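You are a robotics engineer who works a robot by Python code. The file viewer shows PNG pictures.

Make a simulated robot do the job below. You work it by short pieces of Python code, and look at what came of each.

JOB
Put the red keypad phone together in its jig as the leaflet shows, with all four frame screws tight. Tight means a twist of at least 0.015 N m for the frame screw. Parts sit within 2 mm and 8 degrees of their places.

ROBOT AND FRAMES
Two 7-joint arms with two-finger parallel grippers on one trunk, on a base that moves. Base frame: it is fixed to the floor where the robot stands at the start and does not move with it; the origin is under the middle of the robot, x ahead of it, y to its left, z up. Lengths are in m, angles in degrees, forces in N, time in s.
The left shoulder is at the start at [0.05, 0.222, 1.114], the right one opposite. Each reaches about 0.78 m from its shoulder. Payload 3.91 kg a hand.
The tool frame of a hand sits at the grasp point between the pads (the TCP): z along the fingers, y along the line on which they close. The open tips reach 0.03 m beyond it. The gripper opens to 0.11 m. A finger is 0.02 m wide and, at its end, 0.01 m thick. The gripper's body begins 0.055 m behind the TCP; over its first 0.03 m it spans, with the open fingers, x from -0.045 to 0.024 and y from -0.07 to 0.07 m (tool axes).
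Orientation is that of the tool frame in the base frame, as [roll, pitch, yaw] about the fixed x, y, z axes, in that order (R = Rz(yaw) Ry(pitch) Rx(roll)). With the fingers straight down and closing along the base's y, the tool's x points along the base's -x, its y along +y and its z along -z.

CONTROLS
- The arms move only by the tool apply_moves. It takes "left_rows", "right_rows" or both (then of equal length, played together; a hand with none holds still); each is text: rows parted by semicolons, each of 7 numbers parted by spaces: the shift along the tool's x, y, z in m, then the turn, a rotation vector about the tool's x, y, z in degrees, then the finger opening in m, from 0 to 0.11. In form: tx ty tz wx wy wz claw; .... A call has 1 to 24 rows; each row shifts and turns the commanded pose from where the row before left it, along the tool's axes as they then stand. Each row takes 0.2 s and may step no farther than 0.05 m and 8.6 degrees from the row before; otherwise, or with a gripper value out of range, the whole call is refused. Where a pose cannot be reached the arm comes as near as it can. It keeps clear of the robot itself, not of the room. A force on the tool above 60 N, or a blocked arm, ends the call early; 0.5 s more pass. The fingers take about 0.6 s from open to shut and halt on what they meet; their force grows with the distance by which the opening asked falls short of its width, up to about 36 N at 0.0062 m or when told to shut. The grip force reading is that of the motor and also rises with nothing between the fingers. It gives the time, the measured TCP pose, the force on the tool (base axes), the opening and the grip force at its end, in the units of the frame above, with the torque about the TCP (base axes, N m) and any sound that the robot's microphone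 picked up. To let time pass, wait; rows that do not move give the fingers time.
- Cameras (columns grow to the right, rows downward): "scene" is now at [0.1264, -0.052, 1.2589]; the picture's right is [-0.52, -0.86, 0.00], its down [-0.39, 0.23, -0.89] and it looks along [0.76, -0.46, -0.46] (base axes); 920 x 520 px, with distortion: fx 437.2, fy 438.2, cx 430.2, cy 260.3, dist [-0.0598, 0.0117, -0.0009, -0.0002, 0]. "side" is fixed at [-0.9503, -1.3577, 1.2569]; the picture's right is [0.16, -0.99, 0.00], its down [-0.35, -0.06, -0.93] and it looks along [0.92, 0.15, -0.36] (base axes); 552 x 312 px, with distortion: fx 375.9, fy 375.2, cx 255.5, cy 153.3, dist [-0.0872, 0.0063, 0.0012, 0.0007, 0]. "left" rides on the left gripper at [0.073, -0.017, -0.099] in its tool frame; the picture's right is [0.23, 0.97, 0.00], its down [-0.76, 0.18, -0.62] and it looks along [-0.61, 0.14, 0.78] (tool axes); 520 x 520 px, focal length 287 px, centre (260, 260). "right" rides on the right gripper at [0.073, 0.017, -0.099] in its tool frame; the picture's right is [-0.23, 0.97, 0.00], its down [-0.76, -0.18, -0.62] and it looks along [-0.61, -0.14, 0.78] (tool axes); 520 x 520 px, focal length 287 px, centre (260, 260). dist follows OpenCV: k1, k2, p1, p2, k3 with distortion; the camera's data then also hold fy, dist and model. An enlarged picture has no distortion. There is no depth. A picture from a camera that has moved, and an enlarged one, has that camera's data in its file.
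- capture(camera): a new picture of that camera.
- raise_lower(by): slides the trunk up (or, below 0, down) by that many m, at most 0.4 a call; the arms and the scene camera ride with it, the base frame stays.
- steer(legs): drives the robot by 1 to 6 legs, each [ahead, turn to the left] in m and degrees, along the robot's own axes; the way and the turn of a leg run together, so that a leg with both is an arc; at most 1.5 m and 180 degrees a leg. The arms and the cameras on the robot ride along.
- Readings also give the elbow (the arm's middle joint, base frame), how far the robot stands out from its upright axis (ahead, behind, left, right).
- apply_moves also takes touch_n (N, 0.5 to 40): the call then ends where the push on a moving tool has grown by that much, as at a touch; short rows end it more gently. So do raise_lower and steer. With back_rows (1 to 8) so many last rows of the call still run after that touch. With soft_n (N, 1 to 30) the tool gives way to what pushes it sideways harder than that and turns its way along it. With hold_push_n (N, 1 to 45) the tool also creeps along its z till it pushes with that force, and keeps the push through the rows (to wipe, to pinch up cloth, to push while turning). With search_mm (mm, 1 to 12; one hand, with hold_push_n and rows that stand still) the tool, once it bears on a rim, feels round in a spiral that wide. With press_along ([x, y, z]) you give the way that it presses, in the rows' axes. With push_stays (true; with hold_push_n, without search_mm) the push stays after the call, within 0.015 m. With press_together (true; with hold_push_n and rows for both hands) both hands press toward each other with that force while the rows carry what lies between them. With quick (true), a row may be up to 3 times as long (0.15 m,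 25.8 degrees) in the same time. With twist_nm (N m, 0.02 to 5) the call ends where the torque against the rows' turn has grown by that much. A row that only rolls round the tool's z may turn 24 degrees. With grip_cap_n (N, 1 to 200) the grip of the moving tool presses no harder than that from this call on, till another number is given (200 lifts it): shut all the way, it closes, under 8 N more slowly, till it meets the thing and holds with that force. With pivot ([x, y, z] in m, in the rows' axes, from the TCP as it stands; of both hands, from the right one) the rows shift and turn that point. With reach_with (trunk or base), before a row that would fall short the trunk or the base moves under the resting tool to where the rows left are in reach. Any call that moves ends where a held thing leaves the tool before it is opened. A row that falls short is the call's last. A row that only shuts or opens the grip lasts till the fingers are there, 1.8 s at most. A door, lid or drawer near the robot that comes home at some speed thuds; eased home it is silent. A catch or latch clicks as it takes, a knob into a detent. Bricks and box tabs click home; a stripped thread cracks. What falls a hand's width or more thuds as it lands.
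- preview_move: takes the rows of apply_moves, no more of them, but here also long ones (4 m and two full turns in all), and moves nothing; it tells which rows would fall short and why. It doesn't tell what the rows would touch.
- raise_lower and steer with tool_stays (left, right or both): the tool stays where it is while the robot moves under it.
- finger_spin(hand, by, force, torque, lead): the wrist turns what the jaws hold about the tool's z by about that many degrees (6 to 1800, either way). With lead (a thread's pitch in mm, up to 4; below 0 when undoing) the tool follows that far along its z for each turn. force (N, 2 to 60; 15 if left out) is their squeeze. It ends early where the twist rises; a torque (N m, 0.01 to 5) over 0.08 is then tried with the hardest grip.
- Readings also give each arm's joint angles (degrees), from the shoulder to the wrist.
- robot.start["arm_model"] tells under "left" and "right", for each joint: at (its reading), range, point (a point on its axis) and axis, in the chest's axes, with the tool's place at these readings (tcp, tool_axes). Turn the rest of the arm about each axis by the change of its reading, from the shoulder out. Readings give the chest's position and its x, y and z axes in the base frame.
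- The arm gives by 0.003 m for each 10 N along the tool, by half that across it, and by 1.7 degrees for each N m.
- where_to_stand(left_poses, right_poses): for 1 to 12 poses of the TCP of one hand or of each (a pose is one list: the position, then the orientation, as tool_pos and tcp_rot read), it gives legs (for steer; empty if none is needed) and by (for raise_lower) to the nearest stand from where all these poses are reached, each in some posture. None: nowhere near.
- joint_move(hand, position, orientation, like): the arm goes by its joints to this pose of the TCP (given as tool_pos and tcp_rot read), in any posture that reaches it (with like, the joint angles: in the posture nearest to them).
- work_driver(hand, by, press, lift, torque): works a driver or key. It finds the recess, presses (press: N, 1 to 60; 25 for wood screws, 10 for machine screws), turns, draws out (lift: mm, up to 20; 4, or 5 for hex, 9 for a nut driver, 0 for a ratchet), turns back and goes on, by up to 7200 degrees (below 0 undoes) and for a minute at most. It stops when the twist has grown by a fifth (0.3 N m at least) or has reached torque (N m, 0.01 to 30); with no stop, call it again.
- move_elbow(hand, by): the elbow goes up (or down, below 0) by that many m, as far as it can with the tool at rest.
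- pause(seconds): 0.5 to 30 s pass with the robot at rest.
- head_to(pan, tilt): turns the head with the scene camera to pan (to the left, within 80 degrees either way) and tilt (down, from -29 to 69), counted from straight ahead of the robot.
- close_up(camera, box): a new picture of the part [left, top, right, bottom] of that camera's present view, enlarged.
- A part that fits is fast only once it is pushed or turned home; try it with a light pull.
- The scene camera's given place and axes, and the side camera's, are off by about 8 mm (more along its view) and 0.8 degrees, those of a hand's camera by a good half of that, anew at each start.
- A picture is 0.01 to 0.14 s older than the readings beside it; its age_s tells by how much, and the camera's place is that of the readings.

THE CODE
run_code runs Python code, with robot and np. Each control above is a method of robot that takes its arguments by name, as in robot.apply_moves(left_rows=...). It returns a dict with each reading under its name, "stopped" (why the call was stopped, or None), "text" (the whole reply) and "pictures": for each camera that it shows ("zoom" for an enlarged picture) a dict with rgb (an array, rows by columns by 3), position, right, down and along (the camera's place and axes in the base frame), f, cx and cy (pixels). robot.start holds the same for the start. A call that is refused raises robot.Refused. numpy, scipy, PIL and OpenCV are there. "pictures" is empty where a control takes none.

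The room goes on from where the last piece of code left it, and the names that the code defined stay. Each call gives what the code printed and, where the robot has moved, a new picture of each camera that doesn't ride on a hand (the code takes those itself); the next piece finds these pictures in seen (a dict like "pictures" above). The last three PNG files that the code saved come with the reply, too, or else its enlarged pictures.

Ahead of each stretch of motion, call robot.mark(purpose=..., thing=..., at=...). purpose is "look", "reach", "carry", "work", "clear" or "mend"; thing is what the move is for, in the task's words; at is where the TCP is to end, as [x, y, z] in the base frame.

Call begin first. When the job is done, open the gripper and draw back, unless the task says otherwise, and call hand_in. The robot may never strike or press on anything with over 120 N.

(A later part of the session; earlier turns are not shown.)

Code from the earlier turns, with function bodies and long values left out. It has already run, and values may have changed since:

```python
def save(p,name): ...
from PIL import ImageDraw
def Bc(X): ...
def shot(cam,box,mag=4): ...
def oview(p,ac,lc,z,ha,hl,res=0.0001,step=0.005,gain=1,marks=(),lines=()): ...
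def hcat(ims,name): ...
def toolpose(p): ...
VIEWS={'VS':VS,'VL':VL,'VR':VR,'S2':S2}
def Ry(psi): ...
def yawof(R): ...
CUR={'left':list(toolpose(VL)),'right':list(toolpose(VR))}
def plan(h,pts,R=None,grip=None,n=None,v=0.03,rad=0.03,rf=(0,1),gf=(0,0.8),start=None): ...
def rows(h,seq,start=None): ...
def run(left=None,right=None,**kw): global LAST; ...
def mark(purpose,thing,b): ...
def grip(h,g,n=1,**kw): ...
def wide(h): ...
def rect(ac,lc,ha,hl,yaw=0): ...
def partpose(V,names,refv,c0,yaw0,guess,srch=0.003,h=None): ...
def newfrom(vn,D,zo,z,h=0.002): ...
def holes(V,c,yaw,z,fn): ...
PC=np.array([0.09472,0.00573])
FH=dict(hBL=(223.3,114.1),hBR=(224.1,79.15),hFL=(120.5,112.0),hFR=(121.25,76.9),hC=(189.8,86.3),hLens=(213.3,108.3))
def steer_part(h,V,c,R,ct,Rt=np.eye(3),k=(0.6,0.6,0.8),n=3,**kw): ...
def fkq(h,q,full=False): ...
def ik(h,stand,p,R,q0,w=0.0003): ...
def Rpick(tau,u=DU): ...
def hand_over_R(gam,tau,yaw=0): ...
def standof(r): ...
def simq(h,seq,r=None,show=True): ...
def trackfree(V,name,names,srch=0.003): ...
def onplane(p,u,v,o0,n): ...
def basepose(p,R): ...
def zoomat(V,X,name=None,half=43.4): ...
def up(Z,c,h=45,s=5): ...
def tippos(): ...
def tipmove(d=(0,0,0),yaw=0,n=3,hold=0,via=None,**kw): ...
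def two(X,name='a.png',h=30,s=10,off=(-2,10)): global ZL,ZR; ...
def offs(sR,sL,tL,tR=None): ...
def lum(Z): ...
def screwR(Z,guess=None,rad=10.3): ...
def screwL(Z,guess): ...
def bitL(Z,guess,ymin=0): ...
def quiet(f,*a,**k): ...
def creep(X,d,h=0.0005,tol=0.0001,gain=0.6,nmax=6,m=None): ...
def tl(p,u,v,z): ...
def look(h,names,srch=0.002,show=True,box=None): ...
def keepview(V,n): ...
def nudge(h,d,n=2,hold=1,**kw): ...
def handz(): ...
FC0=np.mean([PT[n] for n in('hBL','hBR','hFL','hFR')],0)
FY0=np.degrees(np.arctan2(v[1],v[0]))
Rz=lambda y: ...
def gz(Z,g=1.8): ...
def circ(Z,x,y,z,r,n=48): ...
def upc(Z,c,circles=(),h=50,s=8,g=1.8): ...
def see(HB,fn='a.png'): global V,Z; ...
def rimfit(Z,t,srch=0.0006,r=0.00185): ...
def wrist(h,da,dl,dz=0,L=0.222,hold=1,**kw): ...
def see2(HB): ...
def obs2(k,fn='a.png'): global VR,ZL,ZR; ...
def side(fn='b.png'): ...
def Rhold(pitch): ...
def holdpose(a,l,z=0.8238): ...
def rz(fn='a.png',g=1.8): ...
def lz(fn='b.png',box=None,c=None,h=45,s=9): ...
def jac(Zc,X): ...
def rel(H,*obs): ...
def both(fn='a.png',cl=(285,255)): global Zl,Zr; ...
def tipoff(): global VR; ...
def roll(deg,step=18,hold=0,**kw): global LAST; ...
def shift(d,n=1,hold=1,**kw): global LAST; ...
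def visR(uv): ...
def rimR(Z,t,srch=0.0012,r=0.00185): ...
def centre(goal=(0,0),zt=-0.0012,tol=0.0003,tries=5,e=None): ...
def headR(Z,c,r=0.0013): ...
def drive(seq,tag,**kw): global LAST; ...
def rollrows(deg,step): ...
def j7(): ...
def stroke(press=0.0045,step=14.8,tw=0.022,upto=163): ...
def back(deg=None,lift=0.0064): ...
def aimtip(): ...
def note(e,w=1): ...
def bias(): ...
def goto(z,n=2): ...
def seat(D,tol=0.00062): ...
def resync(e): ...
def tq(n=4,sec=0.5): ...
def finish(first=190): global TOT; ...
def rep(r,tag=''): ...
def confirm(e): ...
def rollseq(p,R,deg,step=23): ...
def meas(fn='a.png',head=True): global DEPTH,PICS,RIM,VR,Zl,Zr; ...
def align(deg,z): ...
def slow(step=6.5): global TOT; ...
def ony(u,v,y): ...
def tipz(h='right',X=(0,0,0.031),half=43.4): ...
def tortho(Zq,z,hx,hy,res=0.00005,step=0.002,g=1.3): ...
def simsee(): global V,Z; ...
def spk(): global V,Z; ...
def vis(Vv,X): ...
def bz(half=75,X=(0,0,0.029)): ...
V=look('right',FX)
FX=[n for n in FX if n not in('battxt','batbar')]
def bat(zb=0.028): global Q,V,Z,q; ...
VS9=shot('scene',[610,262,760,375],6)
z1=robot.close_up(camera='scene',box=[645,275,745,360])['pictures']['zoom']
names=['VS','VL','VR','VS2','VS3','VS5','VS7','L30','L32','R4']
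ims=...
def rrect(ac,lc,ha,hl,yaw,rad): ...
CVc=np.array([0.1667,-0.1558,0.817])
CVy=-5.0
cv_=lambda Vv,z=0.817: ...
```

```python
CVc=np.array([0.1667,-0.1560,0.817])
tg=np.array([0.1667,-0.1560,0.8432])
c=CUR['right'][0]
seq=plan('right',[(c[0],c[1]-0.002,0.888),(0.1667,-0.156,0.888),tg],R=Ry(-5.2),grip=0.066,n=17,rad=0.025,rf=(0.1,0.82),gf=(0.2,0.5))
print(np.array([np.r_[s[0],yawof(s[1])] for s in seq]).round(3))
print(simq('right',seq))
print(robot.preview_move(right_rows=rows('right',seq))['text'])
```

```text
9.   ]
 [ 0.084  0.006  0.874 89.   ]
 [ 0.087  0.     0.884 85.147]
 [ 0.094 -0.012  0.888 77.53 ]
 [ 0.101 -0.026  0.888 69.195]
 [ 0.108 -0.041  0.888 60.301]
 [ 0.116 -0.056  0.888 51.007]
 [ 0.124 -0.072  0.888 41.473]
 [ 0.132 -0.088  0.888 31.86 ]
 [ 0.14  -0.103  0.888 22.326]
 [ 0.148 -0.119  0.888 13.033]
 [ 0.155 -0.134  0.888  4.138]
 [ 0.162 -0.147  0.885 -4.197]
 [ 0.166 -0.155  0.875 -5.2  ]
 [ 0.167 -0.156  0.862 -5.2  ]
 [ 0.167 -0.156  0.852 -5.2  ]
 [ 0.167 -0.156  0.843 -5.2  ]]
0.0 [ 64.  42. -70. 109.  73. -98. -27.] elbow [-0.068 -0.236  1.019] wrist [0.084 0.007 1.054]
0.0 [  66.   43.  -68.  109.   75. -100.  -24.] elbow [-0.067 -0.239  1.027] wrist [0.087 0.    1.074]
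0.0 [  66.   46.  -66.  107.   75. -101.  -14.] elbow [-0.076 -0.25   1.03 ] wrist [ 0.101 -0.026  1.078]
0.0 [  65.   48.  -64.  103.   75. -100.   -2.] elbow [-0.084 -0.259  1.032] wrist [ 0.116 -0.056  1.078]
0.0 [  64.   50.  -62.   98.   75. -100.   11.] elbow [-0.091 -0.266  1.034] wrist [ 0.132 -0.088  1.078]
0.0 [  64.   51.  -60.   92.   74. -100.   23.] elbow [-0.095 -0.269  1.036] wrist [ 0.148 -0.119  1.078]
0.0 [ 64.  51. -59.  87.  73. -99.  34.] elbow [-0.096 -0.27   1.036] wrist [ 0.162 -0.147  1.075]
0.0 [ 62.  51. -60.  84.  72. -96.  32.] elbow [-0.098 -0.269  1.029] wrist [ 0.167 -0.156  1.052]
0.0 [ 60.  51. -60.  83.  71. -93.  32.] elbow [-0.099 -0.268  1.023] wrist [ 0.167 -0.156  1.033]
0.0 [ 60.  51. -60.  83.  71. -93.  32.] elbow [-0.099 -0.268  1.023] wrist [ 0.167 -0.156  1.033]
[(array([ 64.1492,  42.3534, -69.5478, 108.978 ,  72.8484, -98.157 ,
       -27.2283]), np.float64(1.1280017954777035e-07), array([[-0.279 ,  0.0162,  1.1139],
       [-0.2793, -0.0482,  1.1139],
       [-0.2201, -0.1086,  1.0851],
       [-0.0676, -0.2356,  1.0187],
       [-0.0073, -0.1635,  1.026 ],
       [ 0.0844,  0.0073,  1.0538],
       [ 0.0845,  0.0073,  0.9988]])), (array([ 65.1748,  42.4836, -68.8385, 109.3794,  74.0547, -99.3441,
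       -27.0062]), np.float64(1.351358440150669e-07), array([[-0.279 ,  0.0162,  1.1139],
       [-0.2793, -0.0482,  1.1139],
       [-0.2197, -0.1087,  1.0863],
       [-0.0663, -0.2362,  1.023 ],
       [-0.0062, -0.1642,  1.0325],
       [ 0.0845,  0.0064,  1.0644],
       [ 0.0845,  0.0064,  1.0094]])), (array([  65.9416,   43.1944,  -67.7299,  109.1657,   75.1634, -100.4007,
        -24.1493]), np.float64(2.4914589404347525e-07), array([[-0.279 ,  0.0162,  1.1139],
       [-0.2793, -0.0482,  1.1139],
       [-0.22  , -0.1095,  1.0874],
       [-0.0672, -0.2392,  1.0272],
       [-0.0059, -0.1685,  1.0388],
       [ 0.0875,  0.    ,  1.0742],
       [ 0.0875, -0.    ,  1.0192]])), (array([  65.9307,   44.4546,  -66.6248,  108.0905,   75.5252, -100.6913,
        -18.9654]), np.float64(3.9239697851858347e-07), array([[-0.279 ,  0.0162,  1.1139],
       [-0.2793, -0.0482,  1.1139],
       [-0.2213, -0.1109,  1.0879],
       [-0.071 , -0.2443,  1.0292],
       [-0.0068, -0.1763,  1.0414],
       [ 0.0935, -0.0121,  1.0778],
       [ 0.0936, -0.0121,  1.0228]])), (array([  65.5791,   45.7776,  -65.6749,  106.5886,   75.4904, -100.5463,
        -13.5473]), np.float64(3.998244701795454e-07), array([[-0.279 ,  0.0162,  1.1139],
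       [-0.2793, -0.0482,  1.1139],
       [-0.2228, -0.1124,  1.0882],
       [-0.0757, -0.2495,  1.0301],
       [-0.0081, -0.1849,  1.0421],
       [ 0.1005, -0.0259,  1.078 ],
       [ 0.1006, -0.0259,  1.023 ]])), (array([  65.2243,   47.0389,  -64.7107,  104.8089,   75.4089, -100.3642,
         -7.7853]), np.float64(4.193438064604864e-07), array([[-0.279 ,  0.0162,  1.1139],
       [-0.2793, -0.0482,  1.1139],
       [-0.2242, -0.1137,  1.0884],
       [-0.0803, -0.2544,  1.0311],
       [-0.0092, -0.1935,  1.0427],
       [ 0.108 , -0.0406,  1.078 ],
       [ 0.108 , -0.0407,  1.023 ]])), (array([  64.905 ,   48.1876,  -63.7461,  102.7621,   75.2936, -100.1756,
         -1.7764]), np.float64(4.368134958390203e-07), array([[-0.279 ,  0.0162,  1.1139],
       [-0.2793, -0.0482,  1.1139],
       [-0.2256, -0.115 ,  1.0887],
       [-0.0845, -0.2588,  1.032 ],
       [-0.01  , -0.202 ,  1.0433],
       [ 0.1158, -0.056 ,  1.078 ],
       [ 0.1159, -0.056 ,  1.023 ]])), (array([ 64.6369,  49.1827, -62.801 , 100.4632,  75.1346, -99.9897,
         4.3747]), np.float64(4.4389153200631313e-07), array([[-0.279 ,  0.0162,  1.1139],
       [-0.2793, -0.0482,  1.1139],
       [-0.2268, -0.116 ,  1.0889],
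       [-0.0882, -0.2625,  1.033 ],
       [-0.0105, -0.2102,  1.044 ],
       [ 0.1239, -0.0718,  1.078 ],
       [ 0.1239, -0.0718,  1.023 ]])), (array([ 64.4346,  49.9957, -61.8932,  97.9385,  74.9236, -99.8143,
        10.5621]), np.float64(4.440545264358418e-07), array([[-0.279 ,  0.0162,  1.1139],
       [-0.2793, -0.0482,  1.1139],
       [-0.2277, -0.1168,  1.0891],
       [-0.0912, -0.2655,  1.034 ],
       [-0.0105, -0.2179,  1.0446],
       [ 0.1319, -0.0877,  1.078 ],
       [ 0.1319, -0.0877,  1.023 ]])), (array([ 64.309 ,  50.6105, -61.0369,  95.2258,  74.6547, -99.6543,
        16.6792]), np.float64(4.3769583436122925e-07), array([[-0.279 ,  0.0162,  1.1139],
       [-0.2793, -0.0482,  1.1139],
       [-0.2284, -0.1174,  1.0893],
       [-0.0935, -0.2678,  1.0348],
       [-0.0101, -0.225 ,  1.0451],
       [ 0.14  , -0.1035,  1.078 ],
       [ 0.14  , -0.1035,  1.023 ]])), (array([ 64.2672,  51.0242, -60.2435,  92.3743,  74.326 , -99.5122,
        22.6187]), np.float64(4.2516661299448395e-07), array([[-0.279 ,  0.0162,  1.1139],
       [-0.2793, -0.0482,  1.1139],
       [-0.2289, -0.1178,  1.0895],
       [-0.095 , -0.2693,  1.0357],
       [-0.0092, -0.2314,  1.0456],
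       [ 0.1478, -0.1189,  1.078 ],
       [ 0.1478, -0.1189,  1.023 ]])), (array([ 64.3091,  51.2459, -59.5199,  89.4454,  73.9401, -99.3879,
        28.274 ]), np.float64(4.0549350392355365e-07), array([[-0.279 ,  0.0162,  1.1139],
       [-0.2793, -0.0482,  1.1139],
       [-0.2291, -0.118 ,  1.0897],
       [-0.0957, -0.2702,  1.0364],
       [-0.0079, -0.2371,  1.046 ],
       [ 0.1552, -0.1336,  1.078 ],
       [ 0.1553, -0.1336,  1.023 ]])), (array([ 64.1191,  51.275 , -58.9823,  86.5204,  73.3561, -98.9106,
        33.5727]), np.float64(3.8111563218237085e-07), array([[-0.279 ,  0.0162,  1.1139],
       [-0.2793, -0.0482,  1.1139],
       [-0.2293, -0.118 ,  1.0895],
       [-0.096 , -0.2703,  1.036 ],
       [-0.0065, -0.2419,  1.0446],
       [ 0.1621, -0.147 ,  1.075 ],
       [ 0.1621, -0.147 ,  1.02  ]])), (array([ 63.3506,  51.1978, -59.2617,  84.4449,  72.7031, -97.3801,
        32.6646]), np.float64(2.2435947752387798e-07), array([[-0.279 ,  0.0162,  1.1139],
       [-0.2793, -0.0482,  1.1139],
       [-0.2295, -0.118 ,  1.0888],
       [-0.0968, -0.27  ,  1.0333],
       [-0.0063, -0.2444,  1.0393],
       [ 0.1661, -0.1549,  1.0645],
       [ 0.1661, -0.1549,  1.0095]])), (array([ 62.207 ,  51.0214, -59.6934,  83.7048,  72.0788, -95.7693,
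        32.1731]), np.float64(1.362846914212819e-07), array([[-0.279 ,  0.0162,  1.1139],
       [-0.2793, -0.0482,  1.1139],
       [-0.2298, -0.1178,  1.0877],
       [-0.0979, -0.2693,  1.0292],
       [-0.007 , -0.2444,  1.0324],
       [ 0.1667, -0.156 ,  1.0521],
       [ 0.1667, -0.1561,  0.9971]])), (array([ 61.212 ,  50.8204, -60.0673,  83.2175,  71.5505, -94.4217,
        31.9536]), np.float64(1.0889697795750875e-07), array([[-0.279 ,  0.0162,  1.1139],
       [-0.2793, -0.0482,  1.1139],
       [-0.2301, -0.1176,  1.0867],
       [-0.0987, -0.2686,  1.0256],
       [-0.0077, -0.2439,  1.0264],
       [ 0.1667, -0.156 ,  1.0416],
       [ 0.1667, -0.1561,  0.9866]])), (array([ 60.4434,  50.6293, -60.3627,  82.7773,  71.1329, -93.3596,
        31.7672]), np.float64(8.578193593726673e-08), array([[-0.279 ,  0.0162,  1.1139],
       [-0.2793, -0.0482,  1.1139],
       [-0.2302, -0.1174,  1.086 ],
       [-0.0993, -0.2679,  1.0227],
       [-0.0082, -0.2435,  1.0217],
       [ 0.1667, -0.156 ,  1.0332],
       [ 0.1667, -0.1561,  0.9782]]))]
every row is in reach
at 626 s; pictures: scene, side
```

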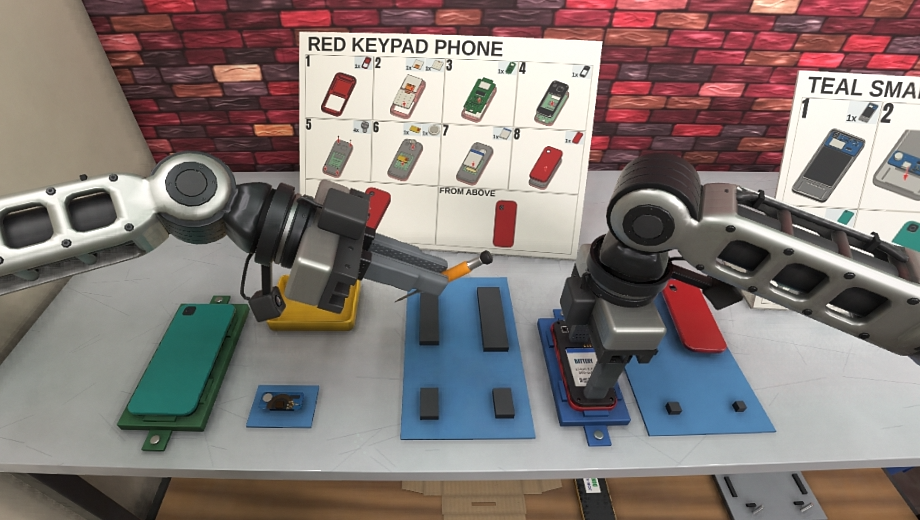

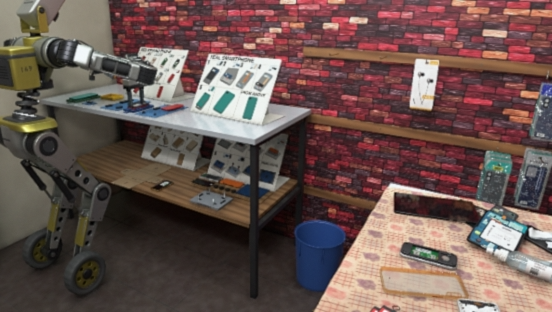

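```python
PH,PR=partpose(V,list(FH),'L22',FC0,FY0,(np.r_[PC+[0.0,0.0009],0.8238],-0.2))
mark('reach','back cover',tg)
seq=plan('right',[(c[0],c[1]-0.002,0.888),(0.1667,-0.156,0.888),tg],R=Ry(-5.2),grip=0.066,n=20,rad=0.025,rf=(0.08,0.84),gf=(0.2,0.5))
print(np.abs(np.diff([yawof(s[1]) for s in seq])).max())
r=run(right=seq+[seq[-1]])
V=look('right',FX)
q,Q=toolpose(V);print('cover in tool',(Q.T@(CVc-q)*1000).round(2))
VC=shot('right',[0,0,520,430],4);VC['e']=V['e']
hcat([tortho(VC,q[2]-0.817,0.068,0.04,0.00015,step=0.005)],'a.png')
save(gz(V,1.2),'b.png')
```

```text
1 marks; centre [ 94.36   6.73 823.8 ] rot about a,l,z [-0.  -0.  -0.2] rms 0.0
7.731217105263163
right t 630.6 pos [ 168.2 -156.4  844.6] yaw -5.1 z [ 0.002  0.002 -1.   ] F [0.4, -0.6, 0.0]  w 0.0665 gf 0.0
stopped None ["right joints allow a turn about the tool's z of: [140.0, -200.0]"] [0.4404, -0.1891, -21.7] [0.4387, -0.1856, 1.1152]
R228 2 marks rms 0.5 tool [ 167.38 -156.55  842.78] yaw -5.18 [-0.0008  0.0038 -1.    ] vs aim [ 0.68 -0.55 -0.42]
cover in tool [ 0.69  0.39 25.78]
at 631 s; pictures: scene, side, a.png
```

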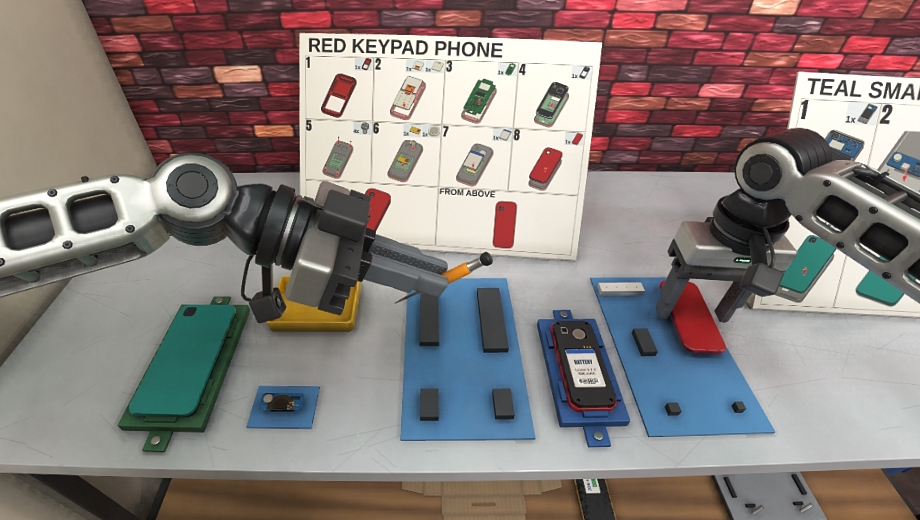

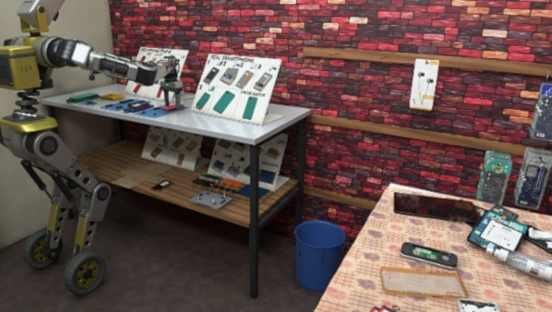

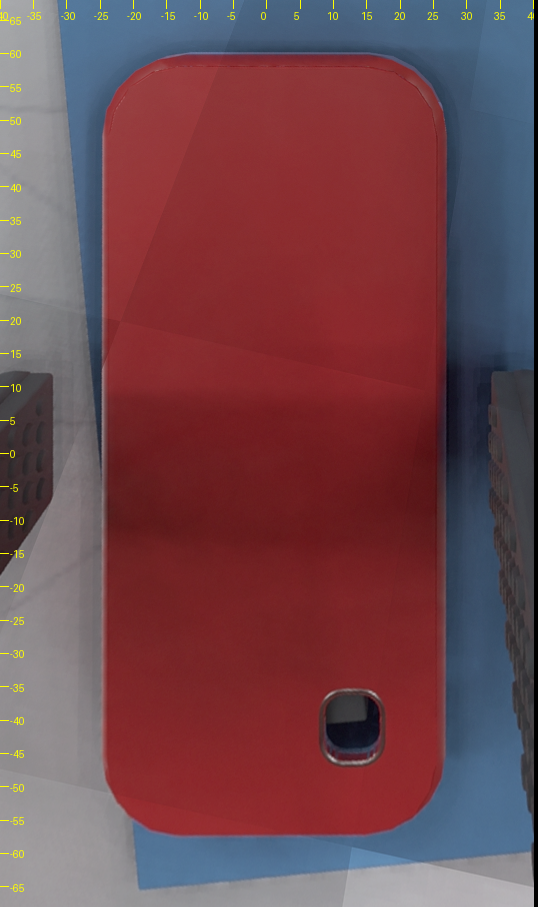

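```python
mark('reach','back cover',CUR['right'][0])
r=grip('right',0.0,n=1,grip_cap_n=15)
VS10=shot('scene',[500,270,800,450],5);VS10['e']=VIEWS['VS7']['e'].copy()
hcat([oview(VS10,0.0946,0.0066,0.8238,0.066,0.036,res=0.00015,step=0.01,gain=1.3,lines=[rrect(0.0946,0.0066,0.057,0.0238,-0.2,0.0105)]),
      oview(VIEWS['L29'],0.0946,0.0066,0.8238,0.066,0.036,res=0.00015,step=0.01,gain=1.5,lines=[rrect(0.0946,0.0066,0.057,0.0238,-0.2,0.0105)])],'a.png')
```

```text
right t 631.8 pos [ 168.2 -156.5  844.5] yaw -5.0 z [ 0.     0.003 -1.   ] F [0.4, -0.5, -0.3] [0.24, 0.0, 0.03] w 0.0511 gf 12.9
stopped None ["right joints allow a turn about the tool's z of: [140.0, -200.0]"] [0.4404, -0.1891, -21.7] [0.4387, -0.1856, 1.1152]
at 632 s; pictures: scene, side, a.png
```

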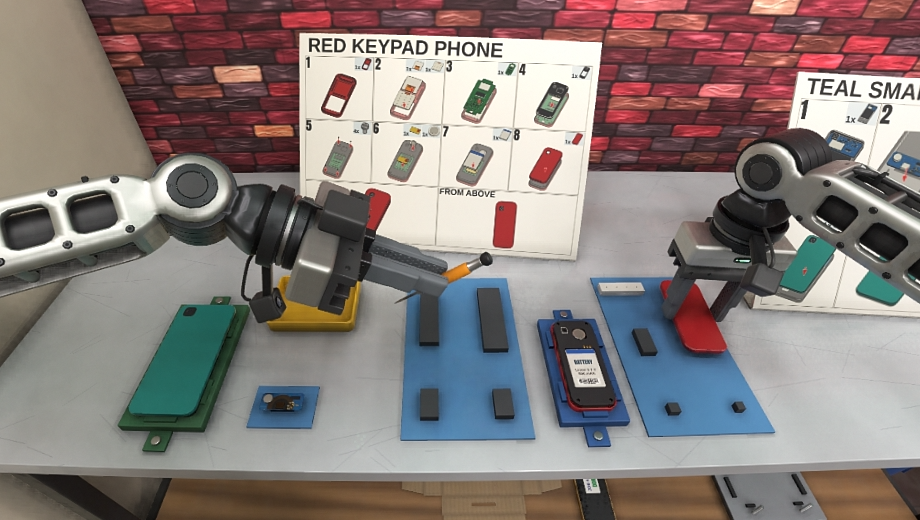

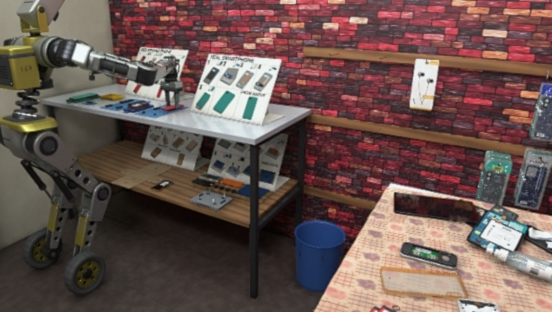

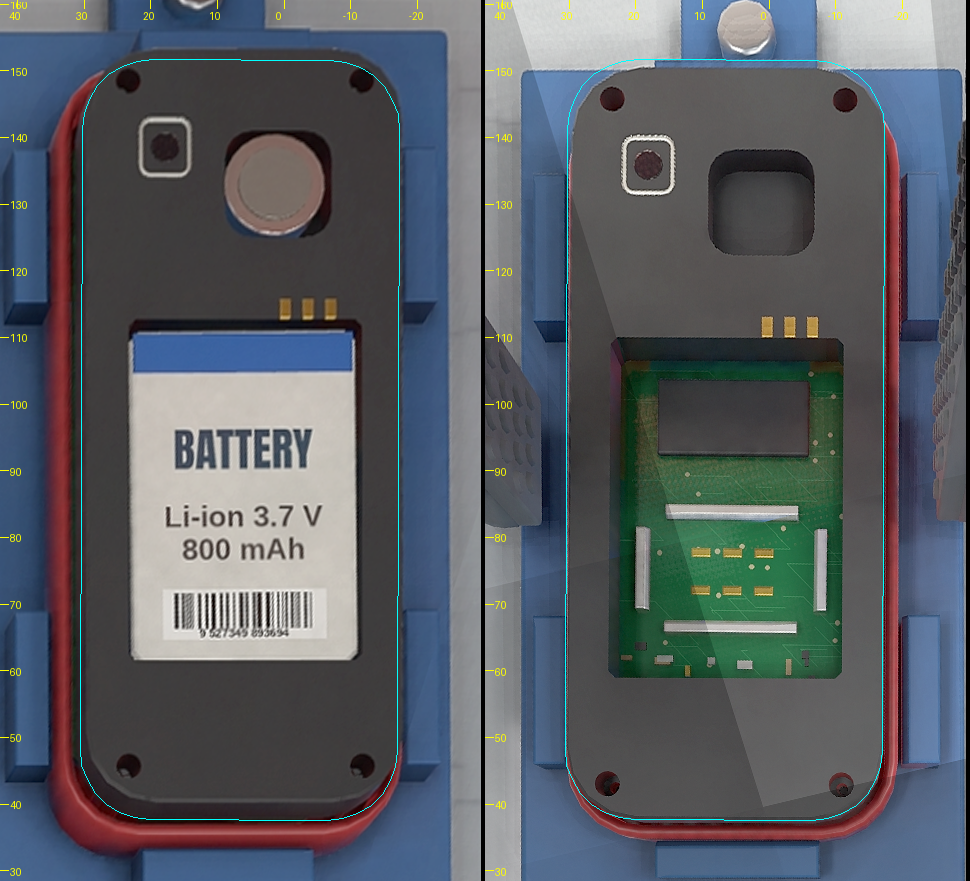

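```python
trackfree(VS10,'VS10',FX,srch=0.004)
PH,PR=partpose(VS10,list(FH),'L22',FC0,FY0,(np.array([0.0946,0.0066,0.8238]),-0.2))
PH29,PR29=partpose(VIEWS['L29'],list(FH),'L22',FC0,FY0,(np.array([0.0944,0.0062,0.8238]),-0.6))
V=look('right',FX)
q,Q=toolpose(V);print('cover in tool',(Q.T@(CVc-q)*1000).round(2))
VC=shot('right',[0,0,520,430],5);VC['e']=V['e']
def tline(I,pts,hx,hy,res,col='cyan'):
    ImageDraw.Draw(I).line([((y+hy)/res,(hx-x)/res) for x,y in pts],fill=col)
I=tortho(VC,0.0258,0.064,0.032,0.00012,step=0.005,g=1.5)
hcat([I,oview(VS10,0.0946,0.0066,0.8238,0.064,0.032,res=0.00012,step=0.01,gain=1.3,lines=[rrect(*PH[:2],0.0565,0.0237,np.degrees(np.arctan2(PR[1,0],PR[0,0])),0.0105)])],'a.png')
```

```text
VS10 11 rms 0.55 [] e [-0.01 -0.02  0.02] [ 0.2  0.3 -0. ]
FG [0.01   0.0008]
['mL_fr', 'mR_fl', 'jBL', 'jBR', 'tBL', 'tBR', 'mL_br', 'mR_bl', 'mR_fr', 'tFL', 'tFR']
4 marks; centre [ 94.57   6.5  824.07] rot about a,l,z [ 0.14  0.37 -0.04] rms 0.09
6 marks; centre [ 94.39   6.42 823.86] rot about a,l,z [ 0.06  0.08 -0.35] rms 0.05
R229 2 marks rms 0.5 tool [ 167.34 -156.58  842.69] yaw -5.18 [-0.0007  0.0037 -1.    ] vs aim [ 0.64 -0.58 -0.51]
cover in tool [ 0.67  0.43 25.69]
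at 632 s; pictures: a.png
```

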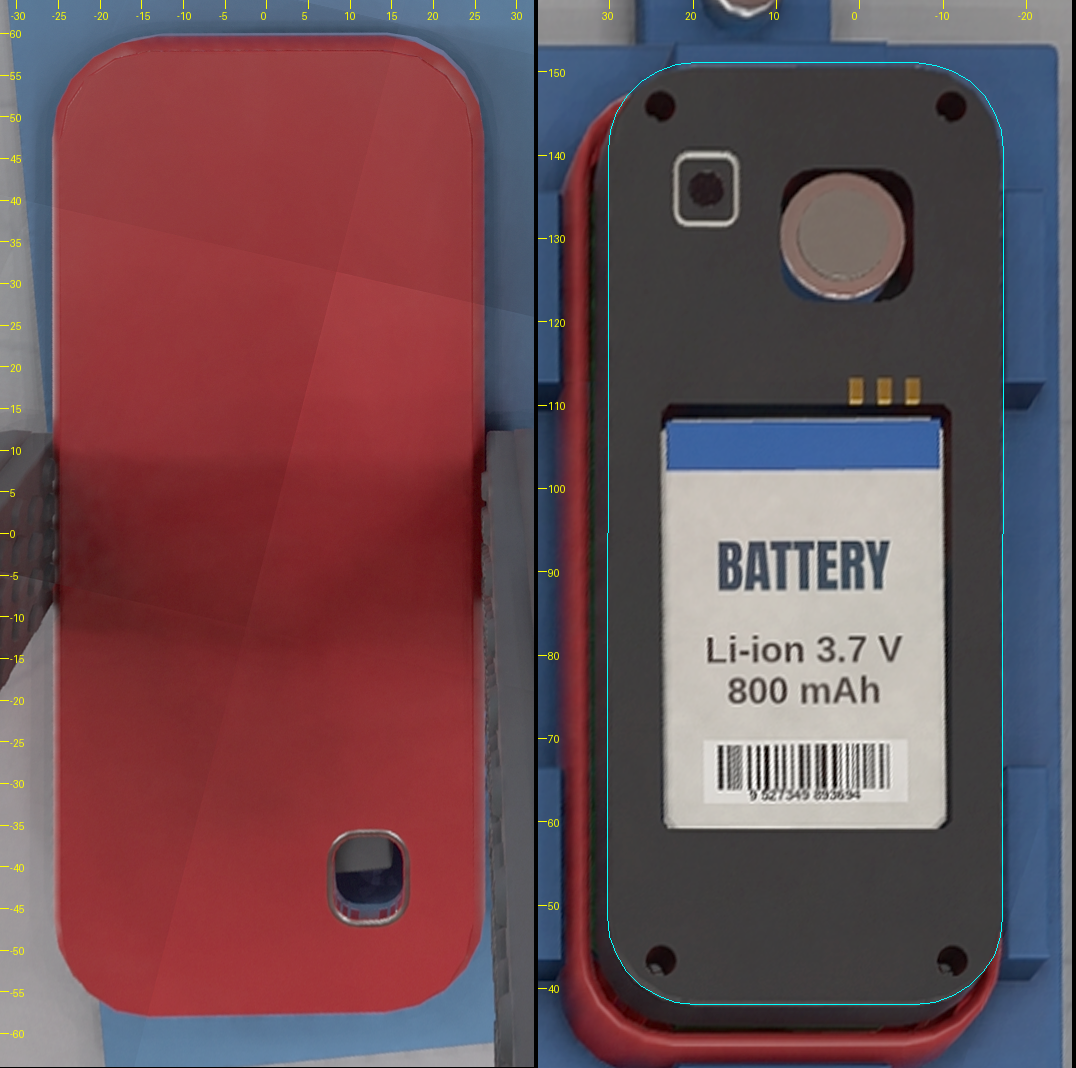

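```python
tg=np.array([0.0949,0.0067,0.8605])
mark('carry','back cover',tg)
c=CUR['right'][0]
seq=plan('right',[(c[0],c[1],0.882),(0.0949,0.0067,0.882),tg],R=Ry(-0.3),v=0.018,rad=0.02,rf=(0.15,0.85))
print(len(seq));print(np.array([s[0] for s in seq]).round(4))
r=run(right=seq+[seq[-1]])
PHC=np.array([0.09445,0.00655,0.8238])
def cov():
    global V,q,Q,VC
    V=look('right',FX)
    q,Q=toolpose(V);print('frame in tool',(Q.T@(PHC-q)*1000).round(2))
    VC=shot('right',[0,0,520,430],5);VC['e']=V['e']
    hcat([tortho(VC,0.0258,0.068,0.038,0.00014,step=0.005,g=1.5),tortho(VC,q[2]-0.817,0.068,0.038,0.00014,step=0.005,g=1.5)],'a.png')
    z1=robot.close_up(camera='scene',box=[520,335,660,425])['pictures']['zoom'];save(gz(z1,1.3),'b.png')
cov()
```

```text
14
[[ 0.1667 -0.156   0.8529]
 [ 0.1666 -0.1559  0.8655]
 [ 0.164  -0.1498  0.8785]
 [ 0.1573 -0.1348  0.882 ]
 [ 0.1499 -0.1178  0.882 ]
 [ 0.142  -0.0999  0.882 ]
 [ 0.1339 -0.0816  0.882 ]
 [ 0.1258 -0.0633  0.882 ]
 [ 0.1179 -0.0454  0.882 ]
 [ 0.1104 -0.0284  0.882 ]
 [ 0.1035 -0.0128  0.882 ]
 [ 0.0975  0.0008  0.88  ]
 [ 0.0949  0.0067  0.8702]
 [ 0.0949  0.0067  0.8605]]
right t 635.0 pos [ 94.    5.3 861.6] yaw -0.2 z [-0.002  0.005 -1.   ] F [-0.2, 0.1, -0.8]  w 0.051 gf 13.0
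stopped None ["right joints allow a turn about the tool's z of: [120.0, -230.0]"] [0.4404, -0.1891, -21.7] [0.44, -0.1852, 1.1133]
R230 2 marks rms 1.5 tool [ 94.28   6.16 860.86] yaw -0.26 [-0.0023  0.004  -1.    ] vs aim [-0.62 -0.54  0.36]
frame in tool [-0.26  0.24 37.06]
at 635 s; pictures: scene, side, a.png, b.png
```

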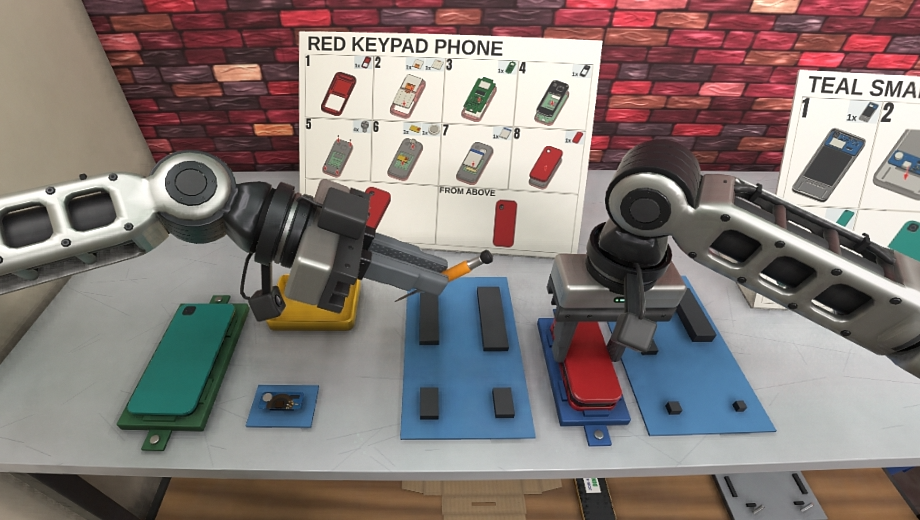

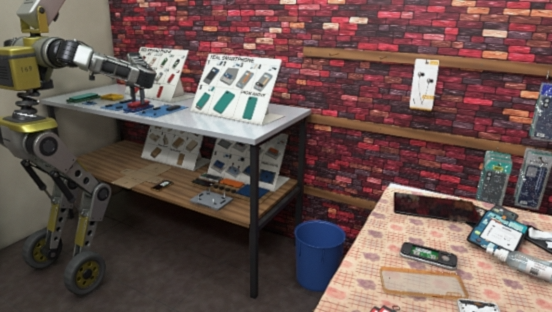

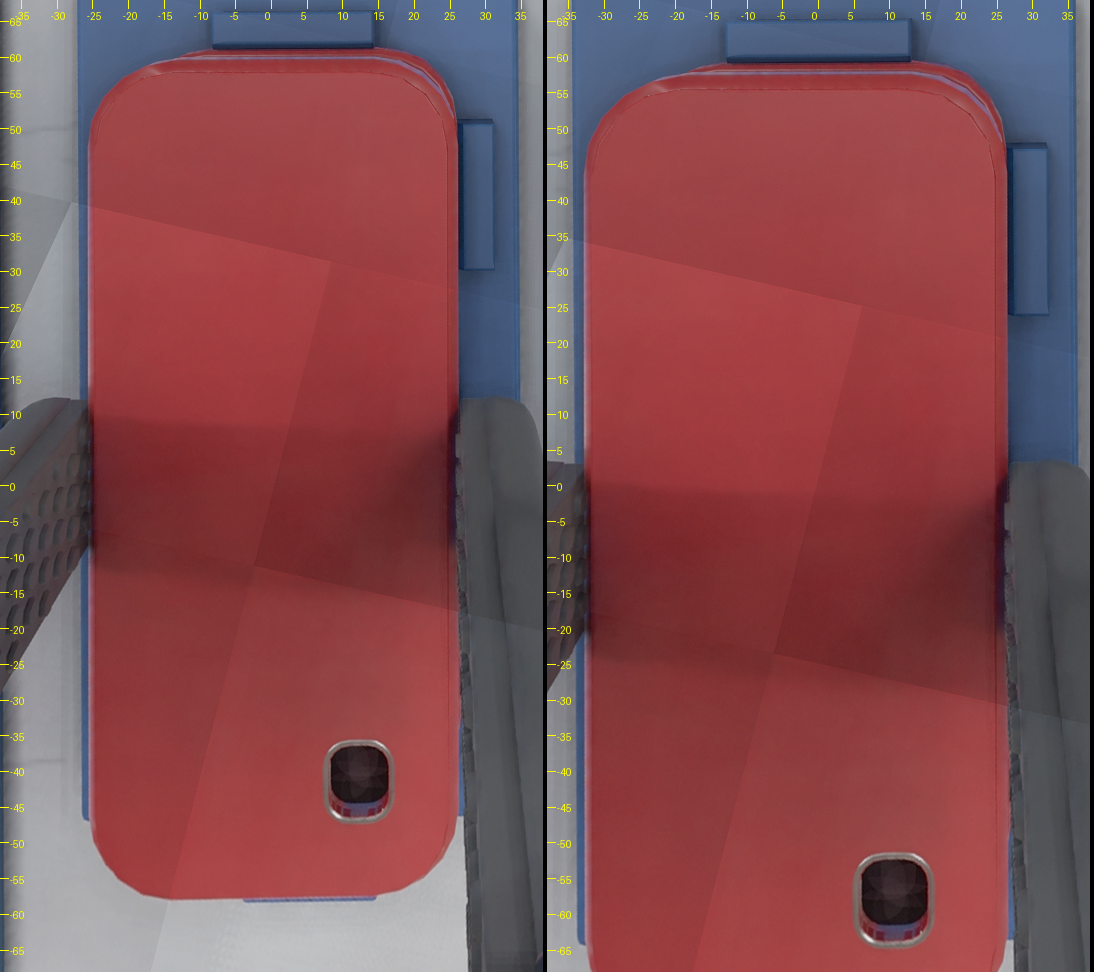

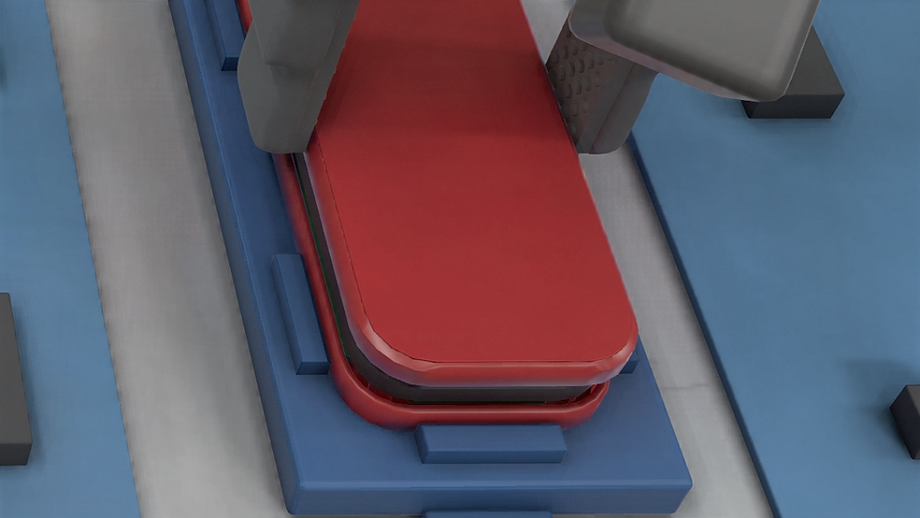

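```python
tg=np.array([0.0952,0.0069,0.8495])
mark('carry','back cover',tg)
c=CUR['right'][0]
seq=plan('right',[(0.0952,0.0069,0.858),tg],n=5,rad=0.001)
r=run(right=seq+[seq[-1]]*2,touch_n=6)
cov()
```

```text
right t 636.8 pos [ 96.6   6.6 854.5] yaw -0.2 z [-0.002  0.005 -1.   ] F [0.6, 0.6, -0.2] [-0.46, -0.38, 7.22] w 0.051 gf 13.2
stopped stopped in row 7 (right hand): the force on the tool changed by as much as was asked; the commanded pose now lies on the row's line, as far along as the tool got ["right joints allow a turn about the tool's z of: [120.0, -230.0]", "stopped in row 7 (right hand): the force on the tool changed by as much as was asked; the commanded pose now lies on the row's line, as far along as the tool got"] [0.4404, -0.1891, -21.7] [0.44, -0.1851, 1.1132]
R231 3 marks rms 0.8 tool [ 95.6    6.56 853.18] yaw -0.28 [-0.0043  0.0048 -1.    ] vs aim [-0.99 -0.07 -1.32]
frame in tool [ 1.02 -0.16 29.38]
at 637 s; pictures: scene, side, a.png, b.png
```

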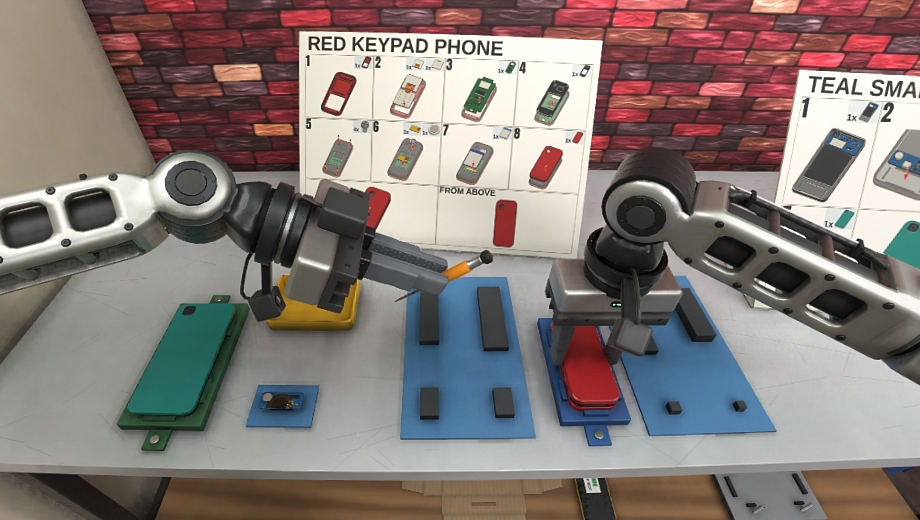

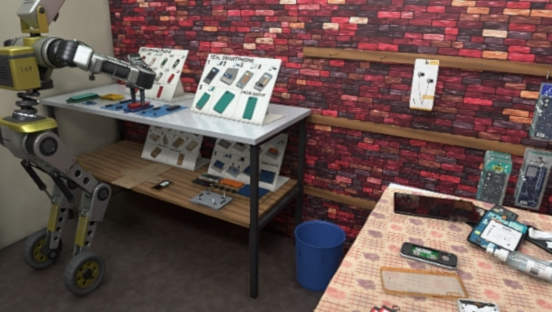

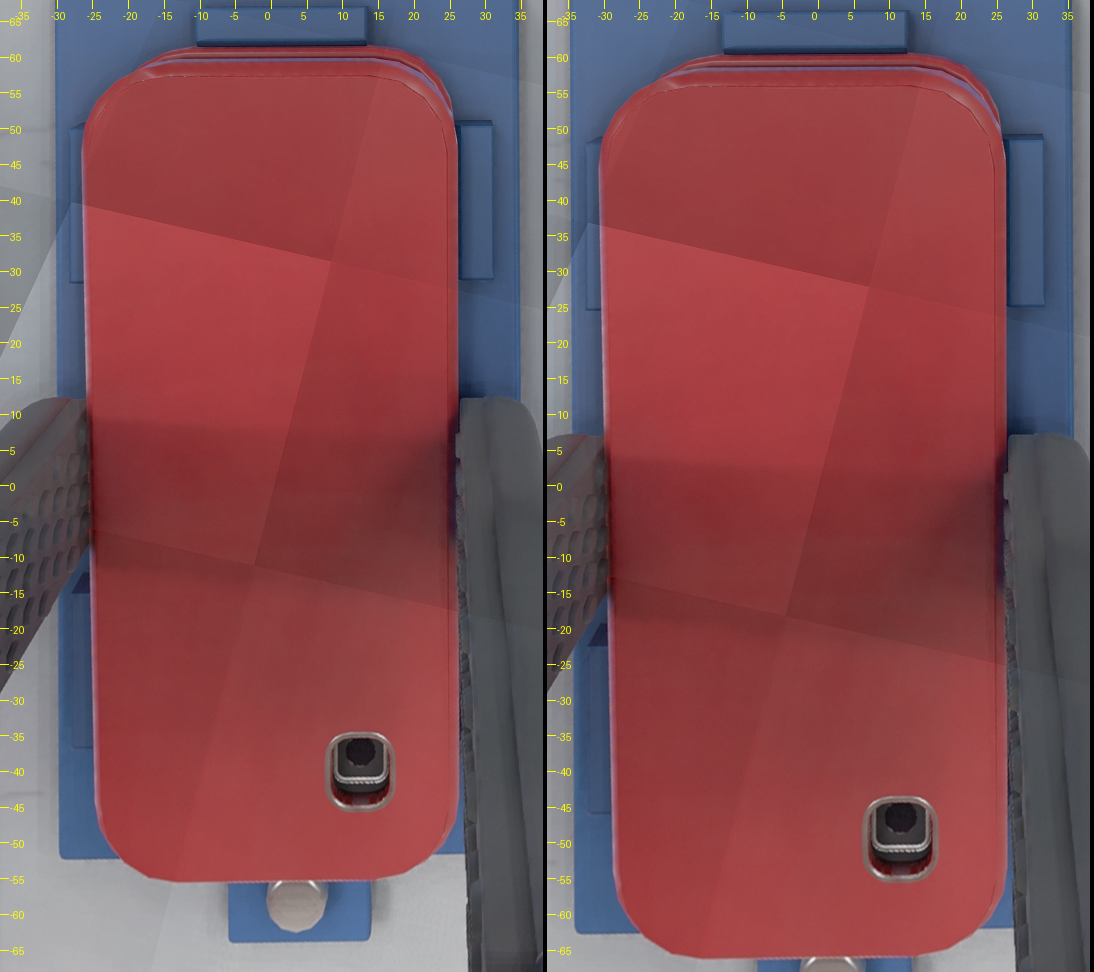

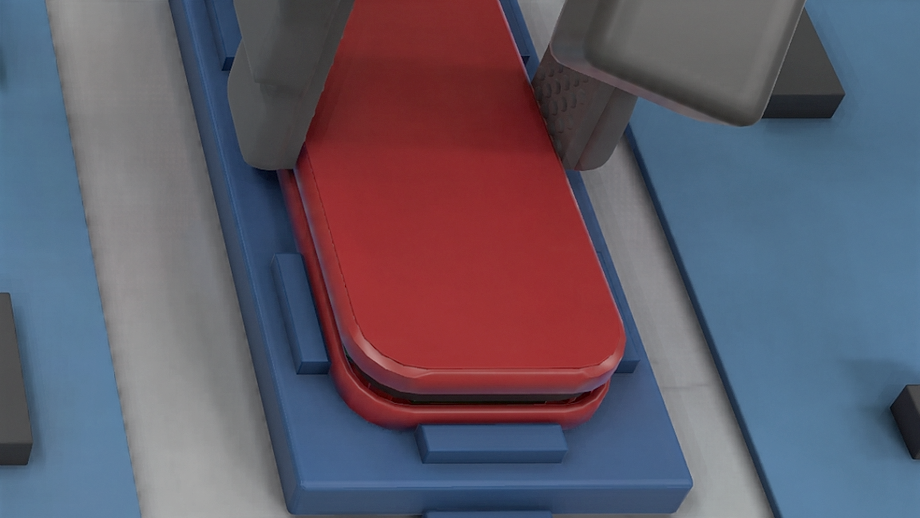

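```python
CUR['right']=[np.array([0.0952,0.0069,0.8533]),Ry(-0.3)]
tg=np.array([0.0943,0.0069,0.8505])
mark('carry','back cover',tg)
p1=np.array([0.0943,0.0069,0.8535])
seq=[(p1,Ry(-0.3),0.0)]*2+[(p1+(tg-p1)*t,Ry(-0.3),0.0) for t in(0.5,1,1,1)]
r=run(right=seq)
cov()
```

```text
right t 638.1 pos [ 97.    7.  851.9] yaw -0.2 z [ 0.005  0.005 -1.   ] F [1.0, 0.6, 2.8] [-0.04, -0.18, 1.79] w 0.051 gf 13.7
stopped None ["right joints allow a turn about the tool's z of: [120.0, -230.0]"] [0.4404, -0.1891, -21.7] [0.4399, -0.1851, 1.1133]
R232 4 marks rms 0.6 tool [ 94.91   6.6  850.61] yaw -0.21 [ 0.0024  0.0057 -1.    ] vs aim [ 0.61 -0.3   0.11]
frame in tool [ 0.52 -0.21 26.81]
at 638 s; pictures: scene, side, a.png, b.png
```

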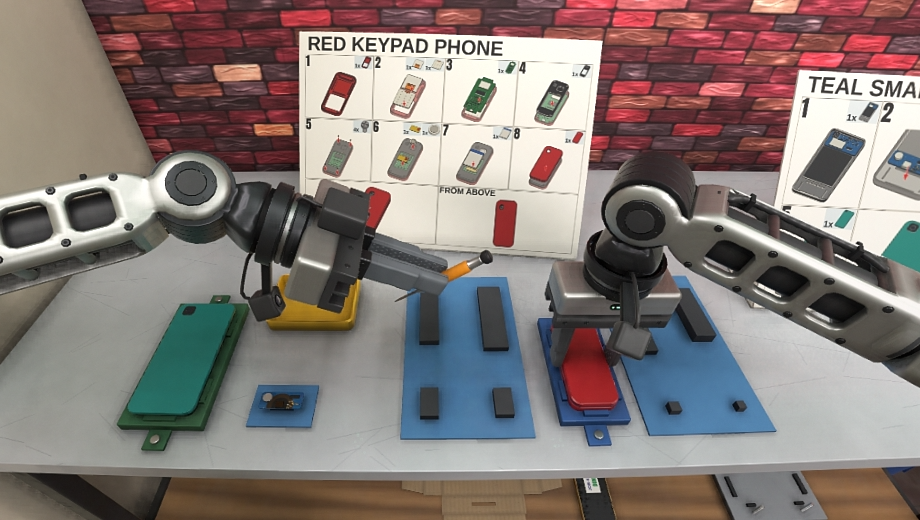

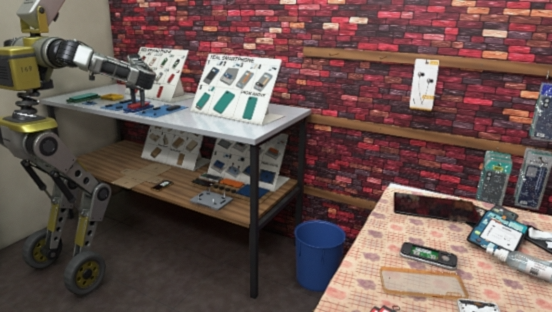

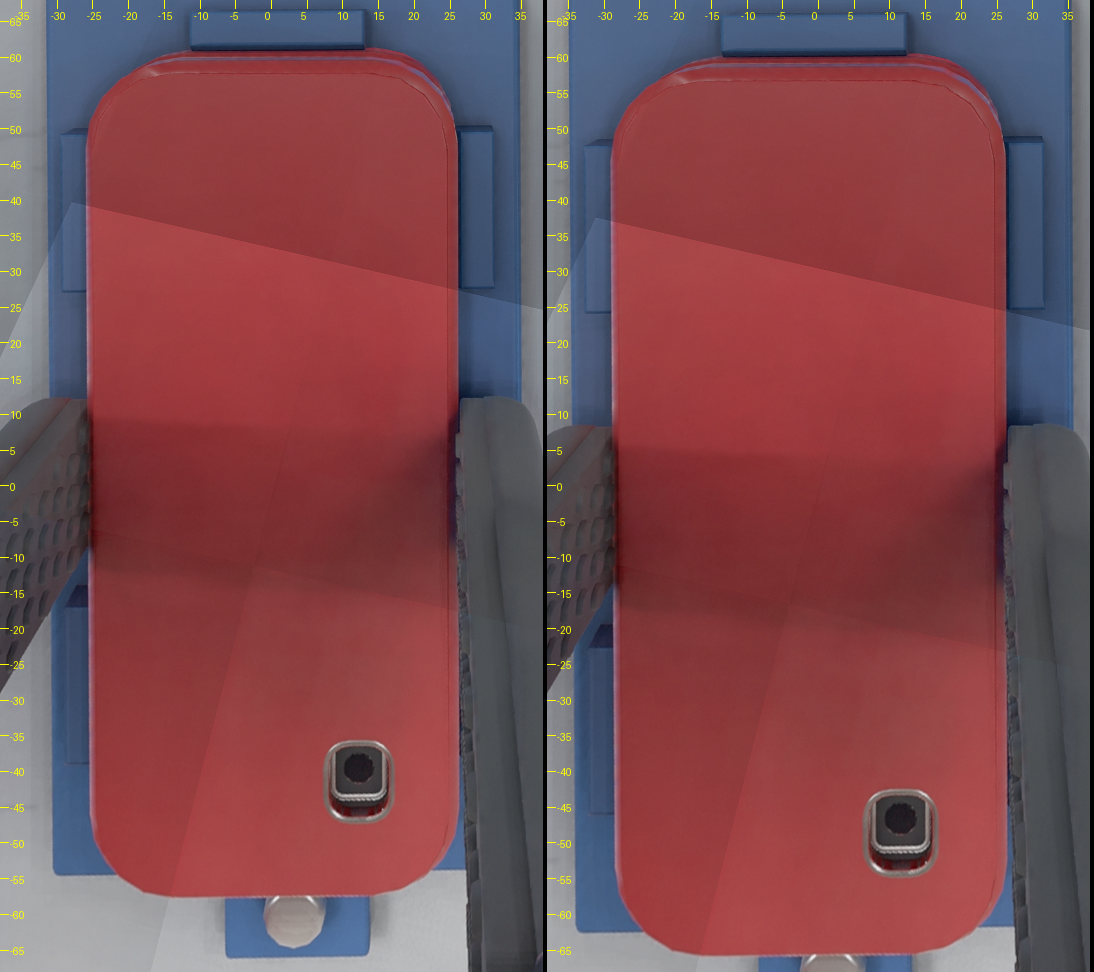

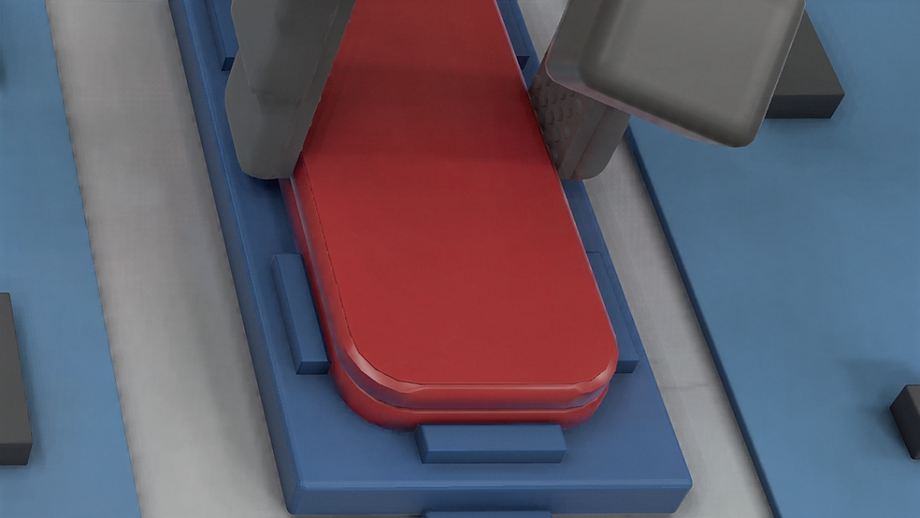

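```python
c=CUR['right'][0].copy()
mark('work','back cover',c+[0,0,-0.002])
seq=[(c+np.array([0,0,-0.0012])*k,Ry(-0.3),0.0) for k in range(1,7)]
r=run(right=seq+[seq[-1]]*2,touch_n=16)
print(r['text'])
cov()
```

```text
right t 639.9 pos [ 95.9   7.  850.2] yaw -0.2 z [ 0.004  0.005 -1.   ] F [-2.4, -0.6, 14.6] [-2.0, -0.31, 14.37] w 0.0511 gf 12.9
stopped None ["right joints allow a turn about the tool's z of: [120.0, -230.0]", 'heard: snap'] [0.4404, -0.1891, -21.7] [0.4377, -0.1855, 1.1134]
t: 639.9
left_tool_pos: [0.843, -0.3204, 0.9629]
left_tcp_rot: [179.1, 65.3, 68.1]
left_wrist_force: [-0.4, 0.2, -0.9]
left_mean force: [0.11, 0.1, -0.21]
left_torque: [0.04, -0.01, 0.02]
left_grip_width: 0.01
left_grip_force: 24.2
left_joint angles: [76.3, 48.2, -86.4, 106.8, 130.9, -36.2, -59.7]
left_elbow: [0.8391, 0.1191, 1.0634]
right_tool_pos: [0.7718, -0.4956, 0.8502]
right_tcp_rot: [179.7, 0.2, 158.3]
right_wrist_force: [-2.4, -0.6, 14.6]
right_mean force: [-2.0, -0.31, 14.37]
right_torque: [-0.04, 0.02, -0.02]
right_grip_width: 0.0511
right_grip_force: 12.9
right_joint angles: [59.1, 39.9, -64.8, 105.7, 68.6, -99.6, 58.6]
right_elbow: [0.5328, -0.651, 0.9982]
right joints allow a turn about the tool's z of: [120.0, -230.0]
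trunk travel left (down, up): [-0.355, 0.127]
robot x, y, heading: [0.4404, -0.1891, -21.7]
stands out: [0.481, 0.293, 0.493, 0.469]
chest position: [0.4377, -0.1855, 1.1134]
chest axes: [[0.9289, -0.3703, 0.0011], [0.3703, 0.9289, -0.0003], [-0.0009, 0.0007, 1.0]]
head pan, tilt: [0.0, 41.9]
heard: snap
code99:8: RuntimeWarning: Mean of empty slice.
  if show:print(n,len(ns),'marks rms %.1f'%np.sqrt((e**2).mean()),'tool',(q*1000).round(2),'yaw %.2f'%yawof(Q),Q[:,2].round(4),'vs aim',((q-CUR[h][0])*1000).round(2))
numpy/_core/_methods.py:144: RuntimeWarning: invalid value encountered in scalar divide
  ret = ret.dtype.type(ret / rcount)
R233 0 marks rms nan tool [ 96.95   6.59 850.29] yaw -0.33 [ 0.0026  0.006  -1.    ] vs aim [ 2.65 -0.31  6.99]
frame in tool [ 2.57 -0.22 26.48]
at 640 s; pictures: scene, side, a.png, b.png
```

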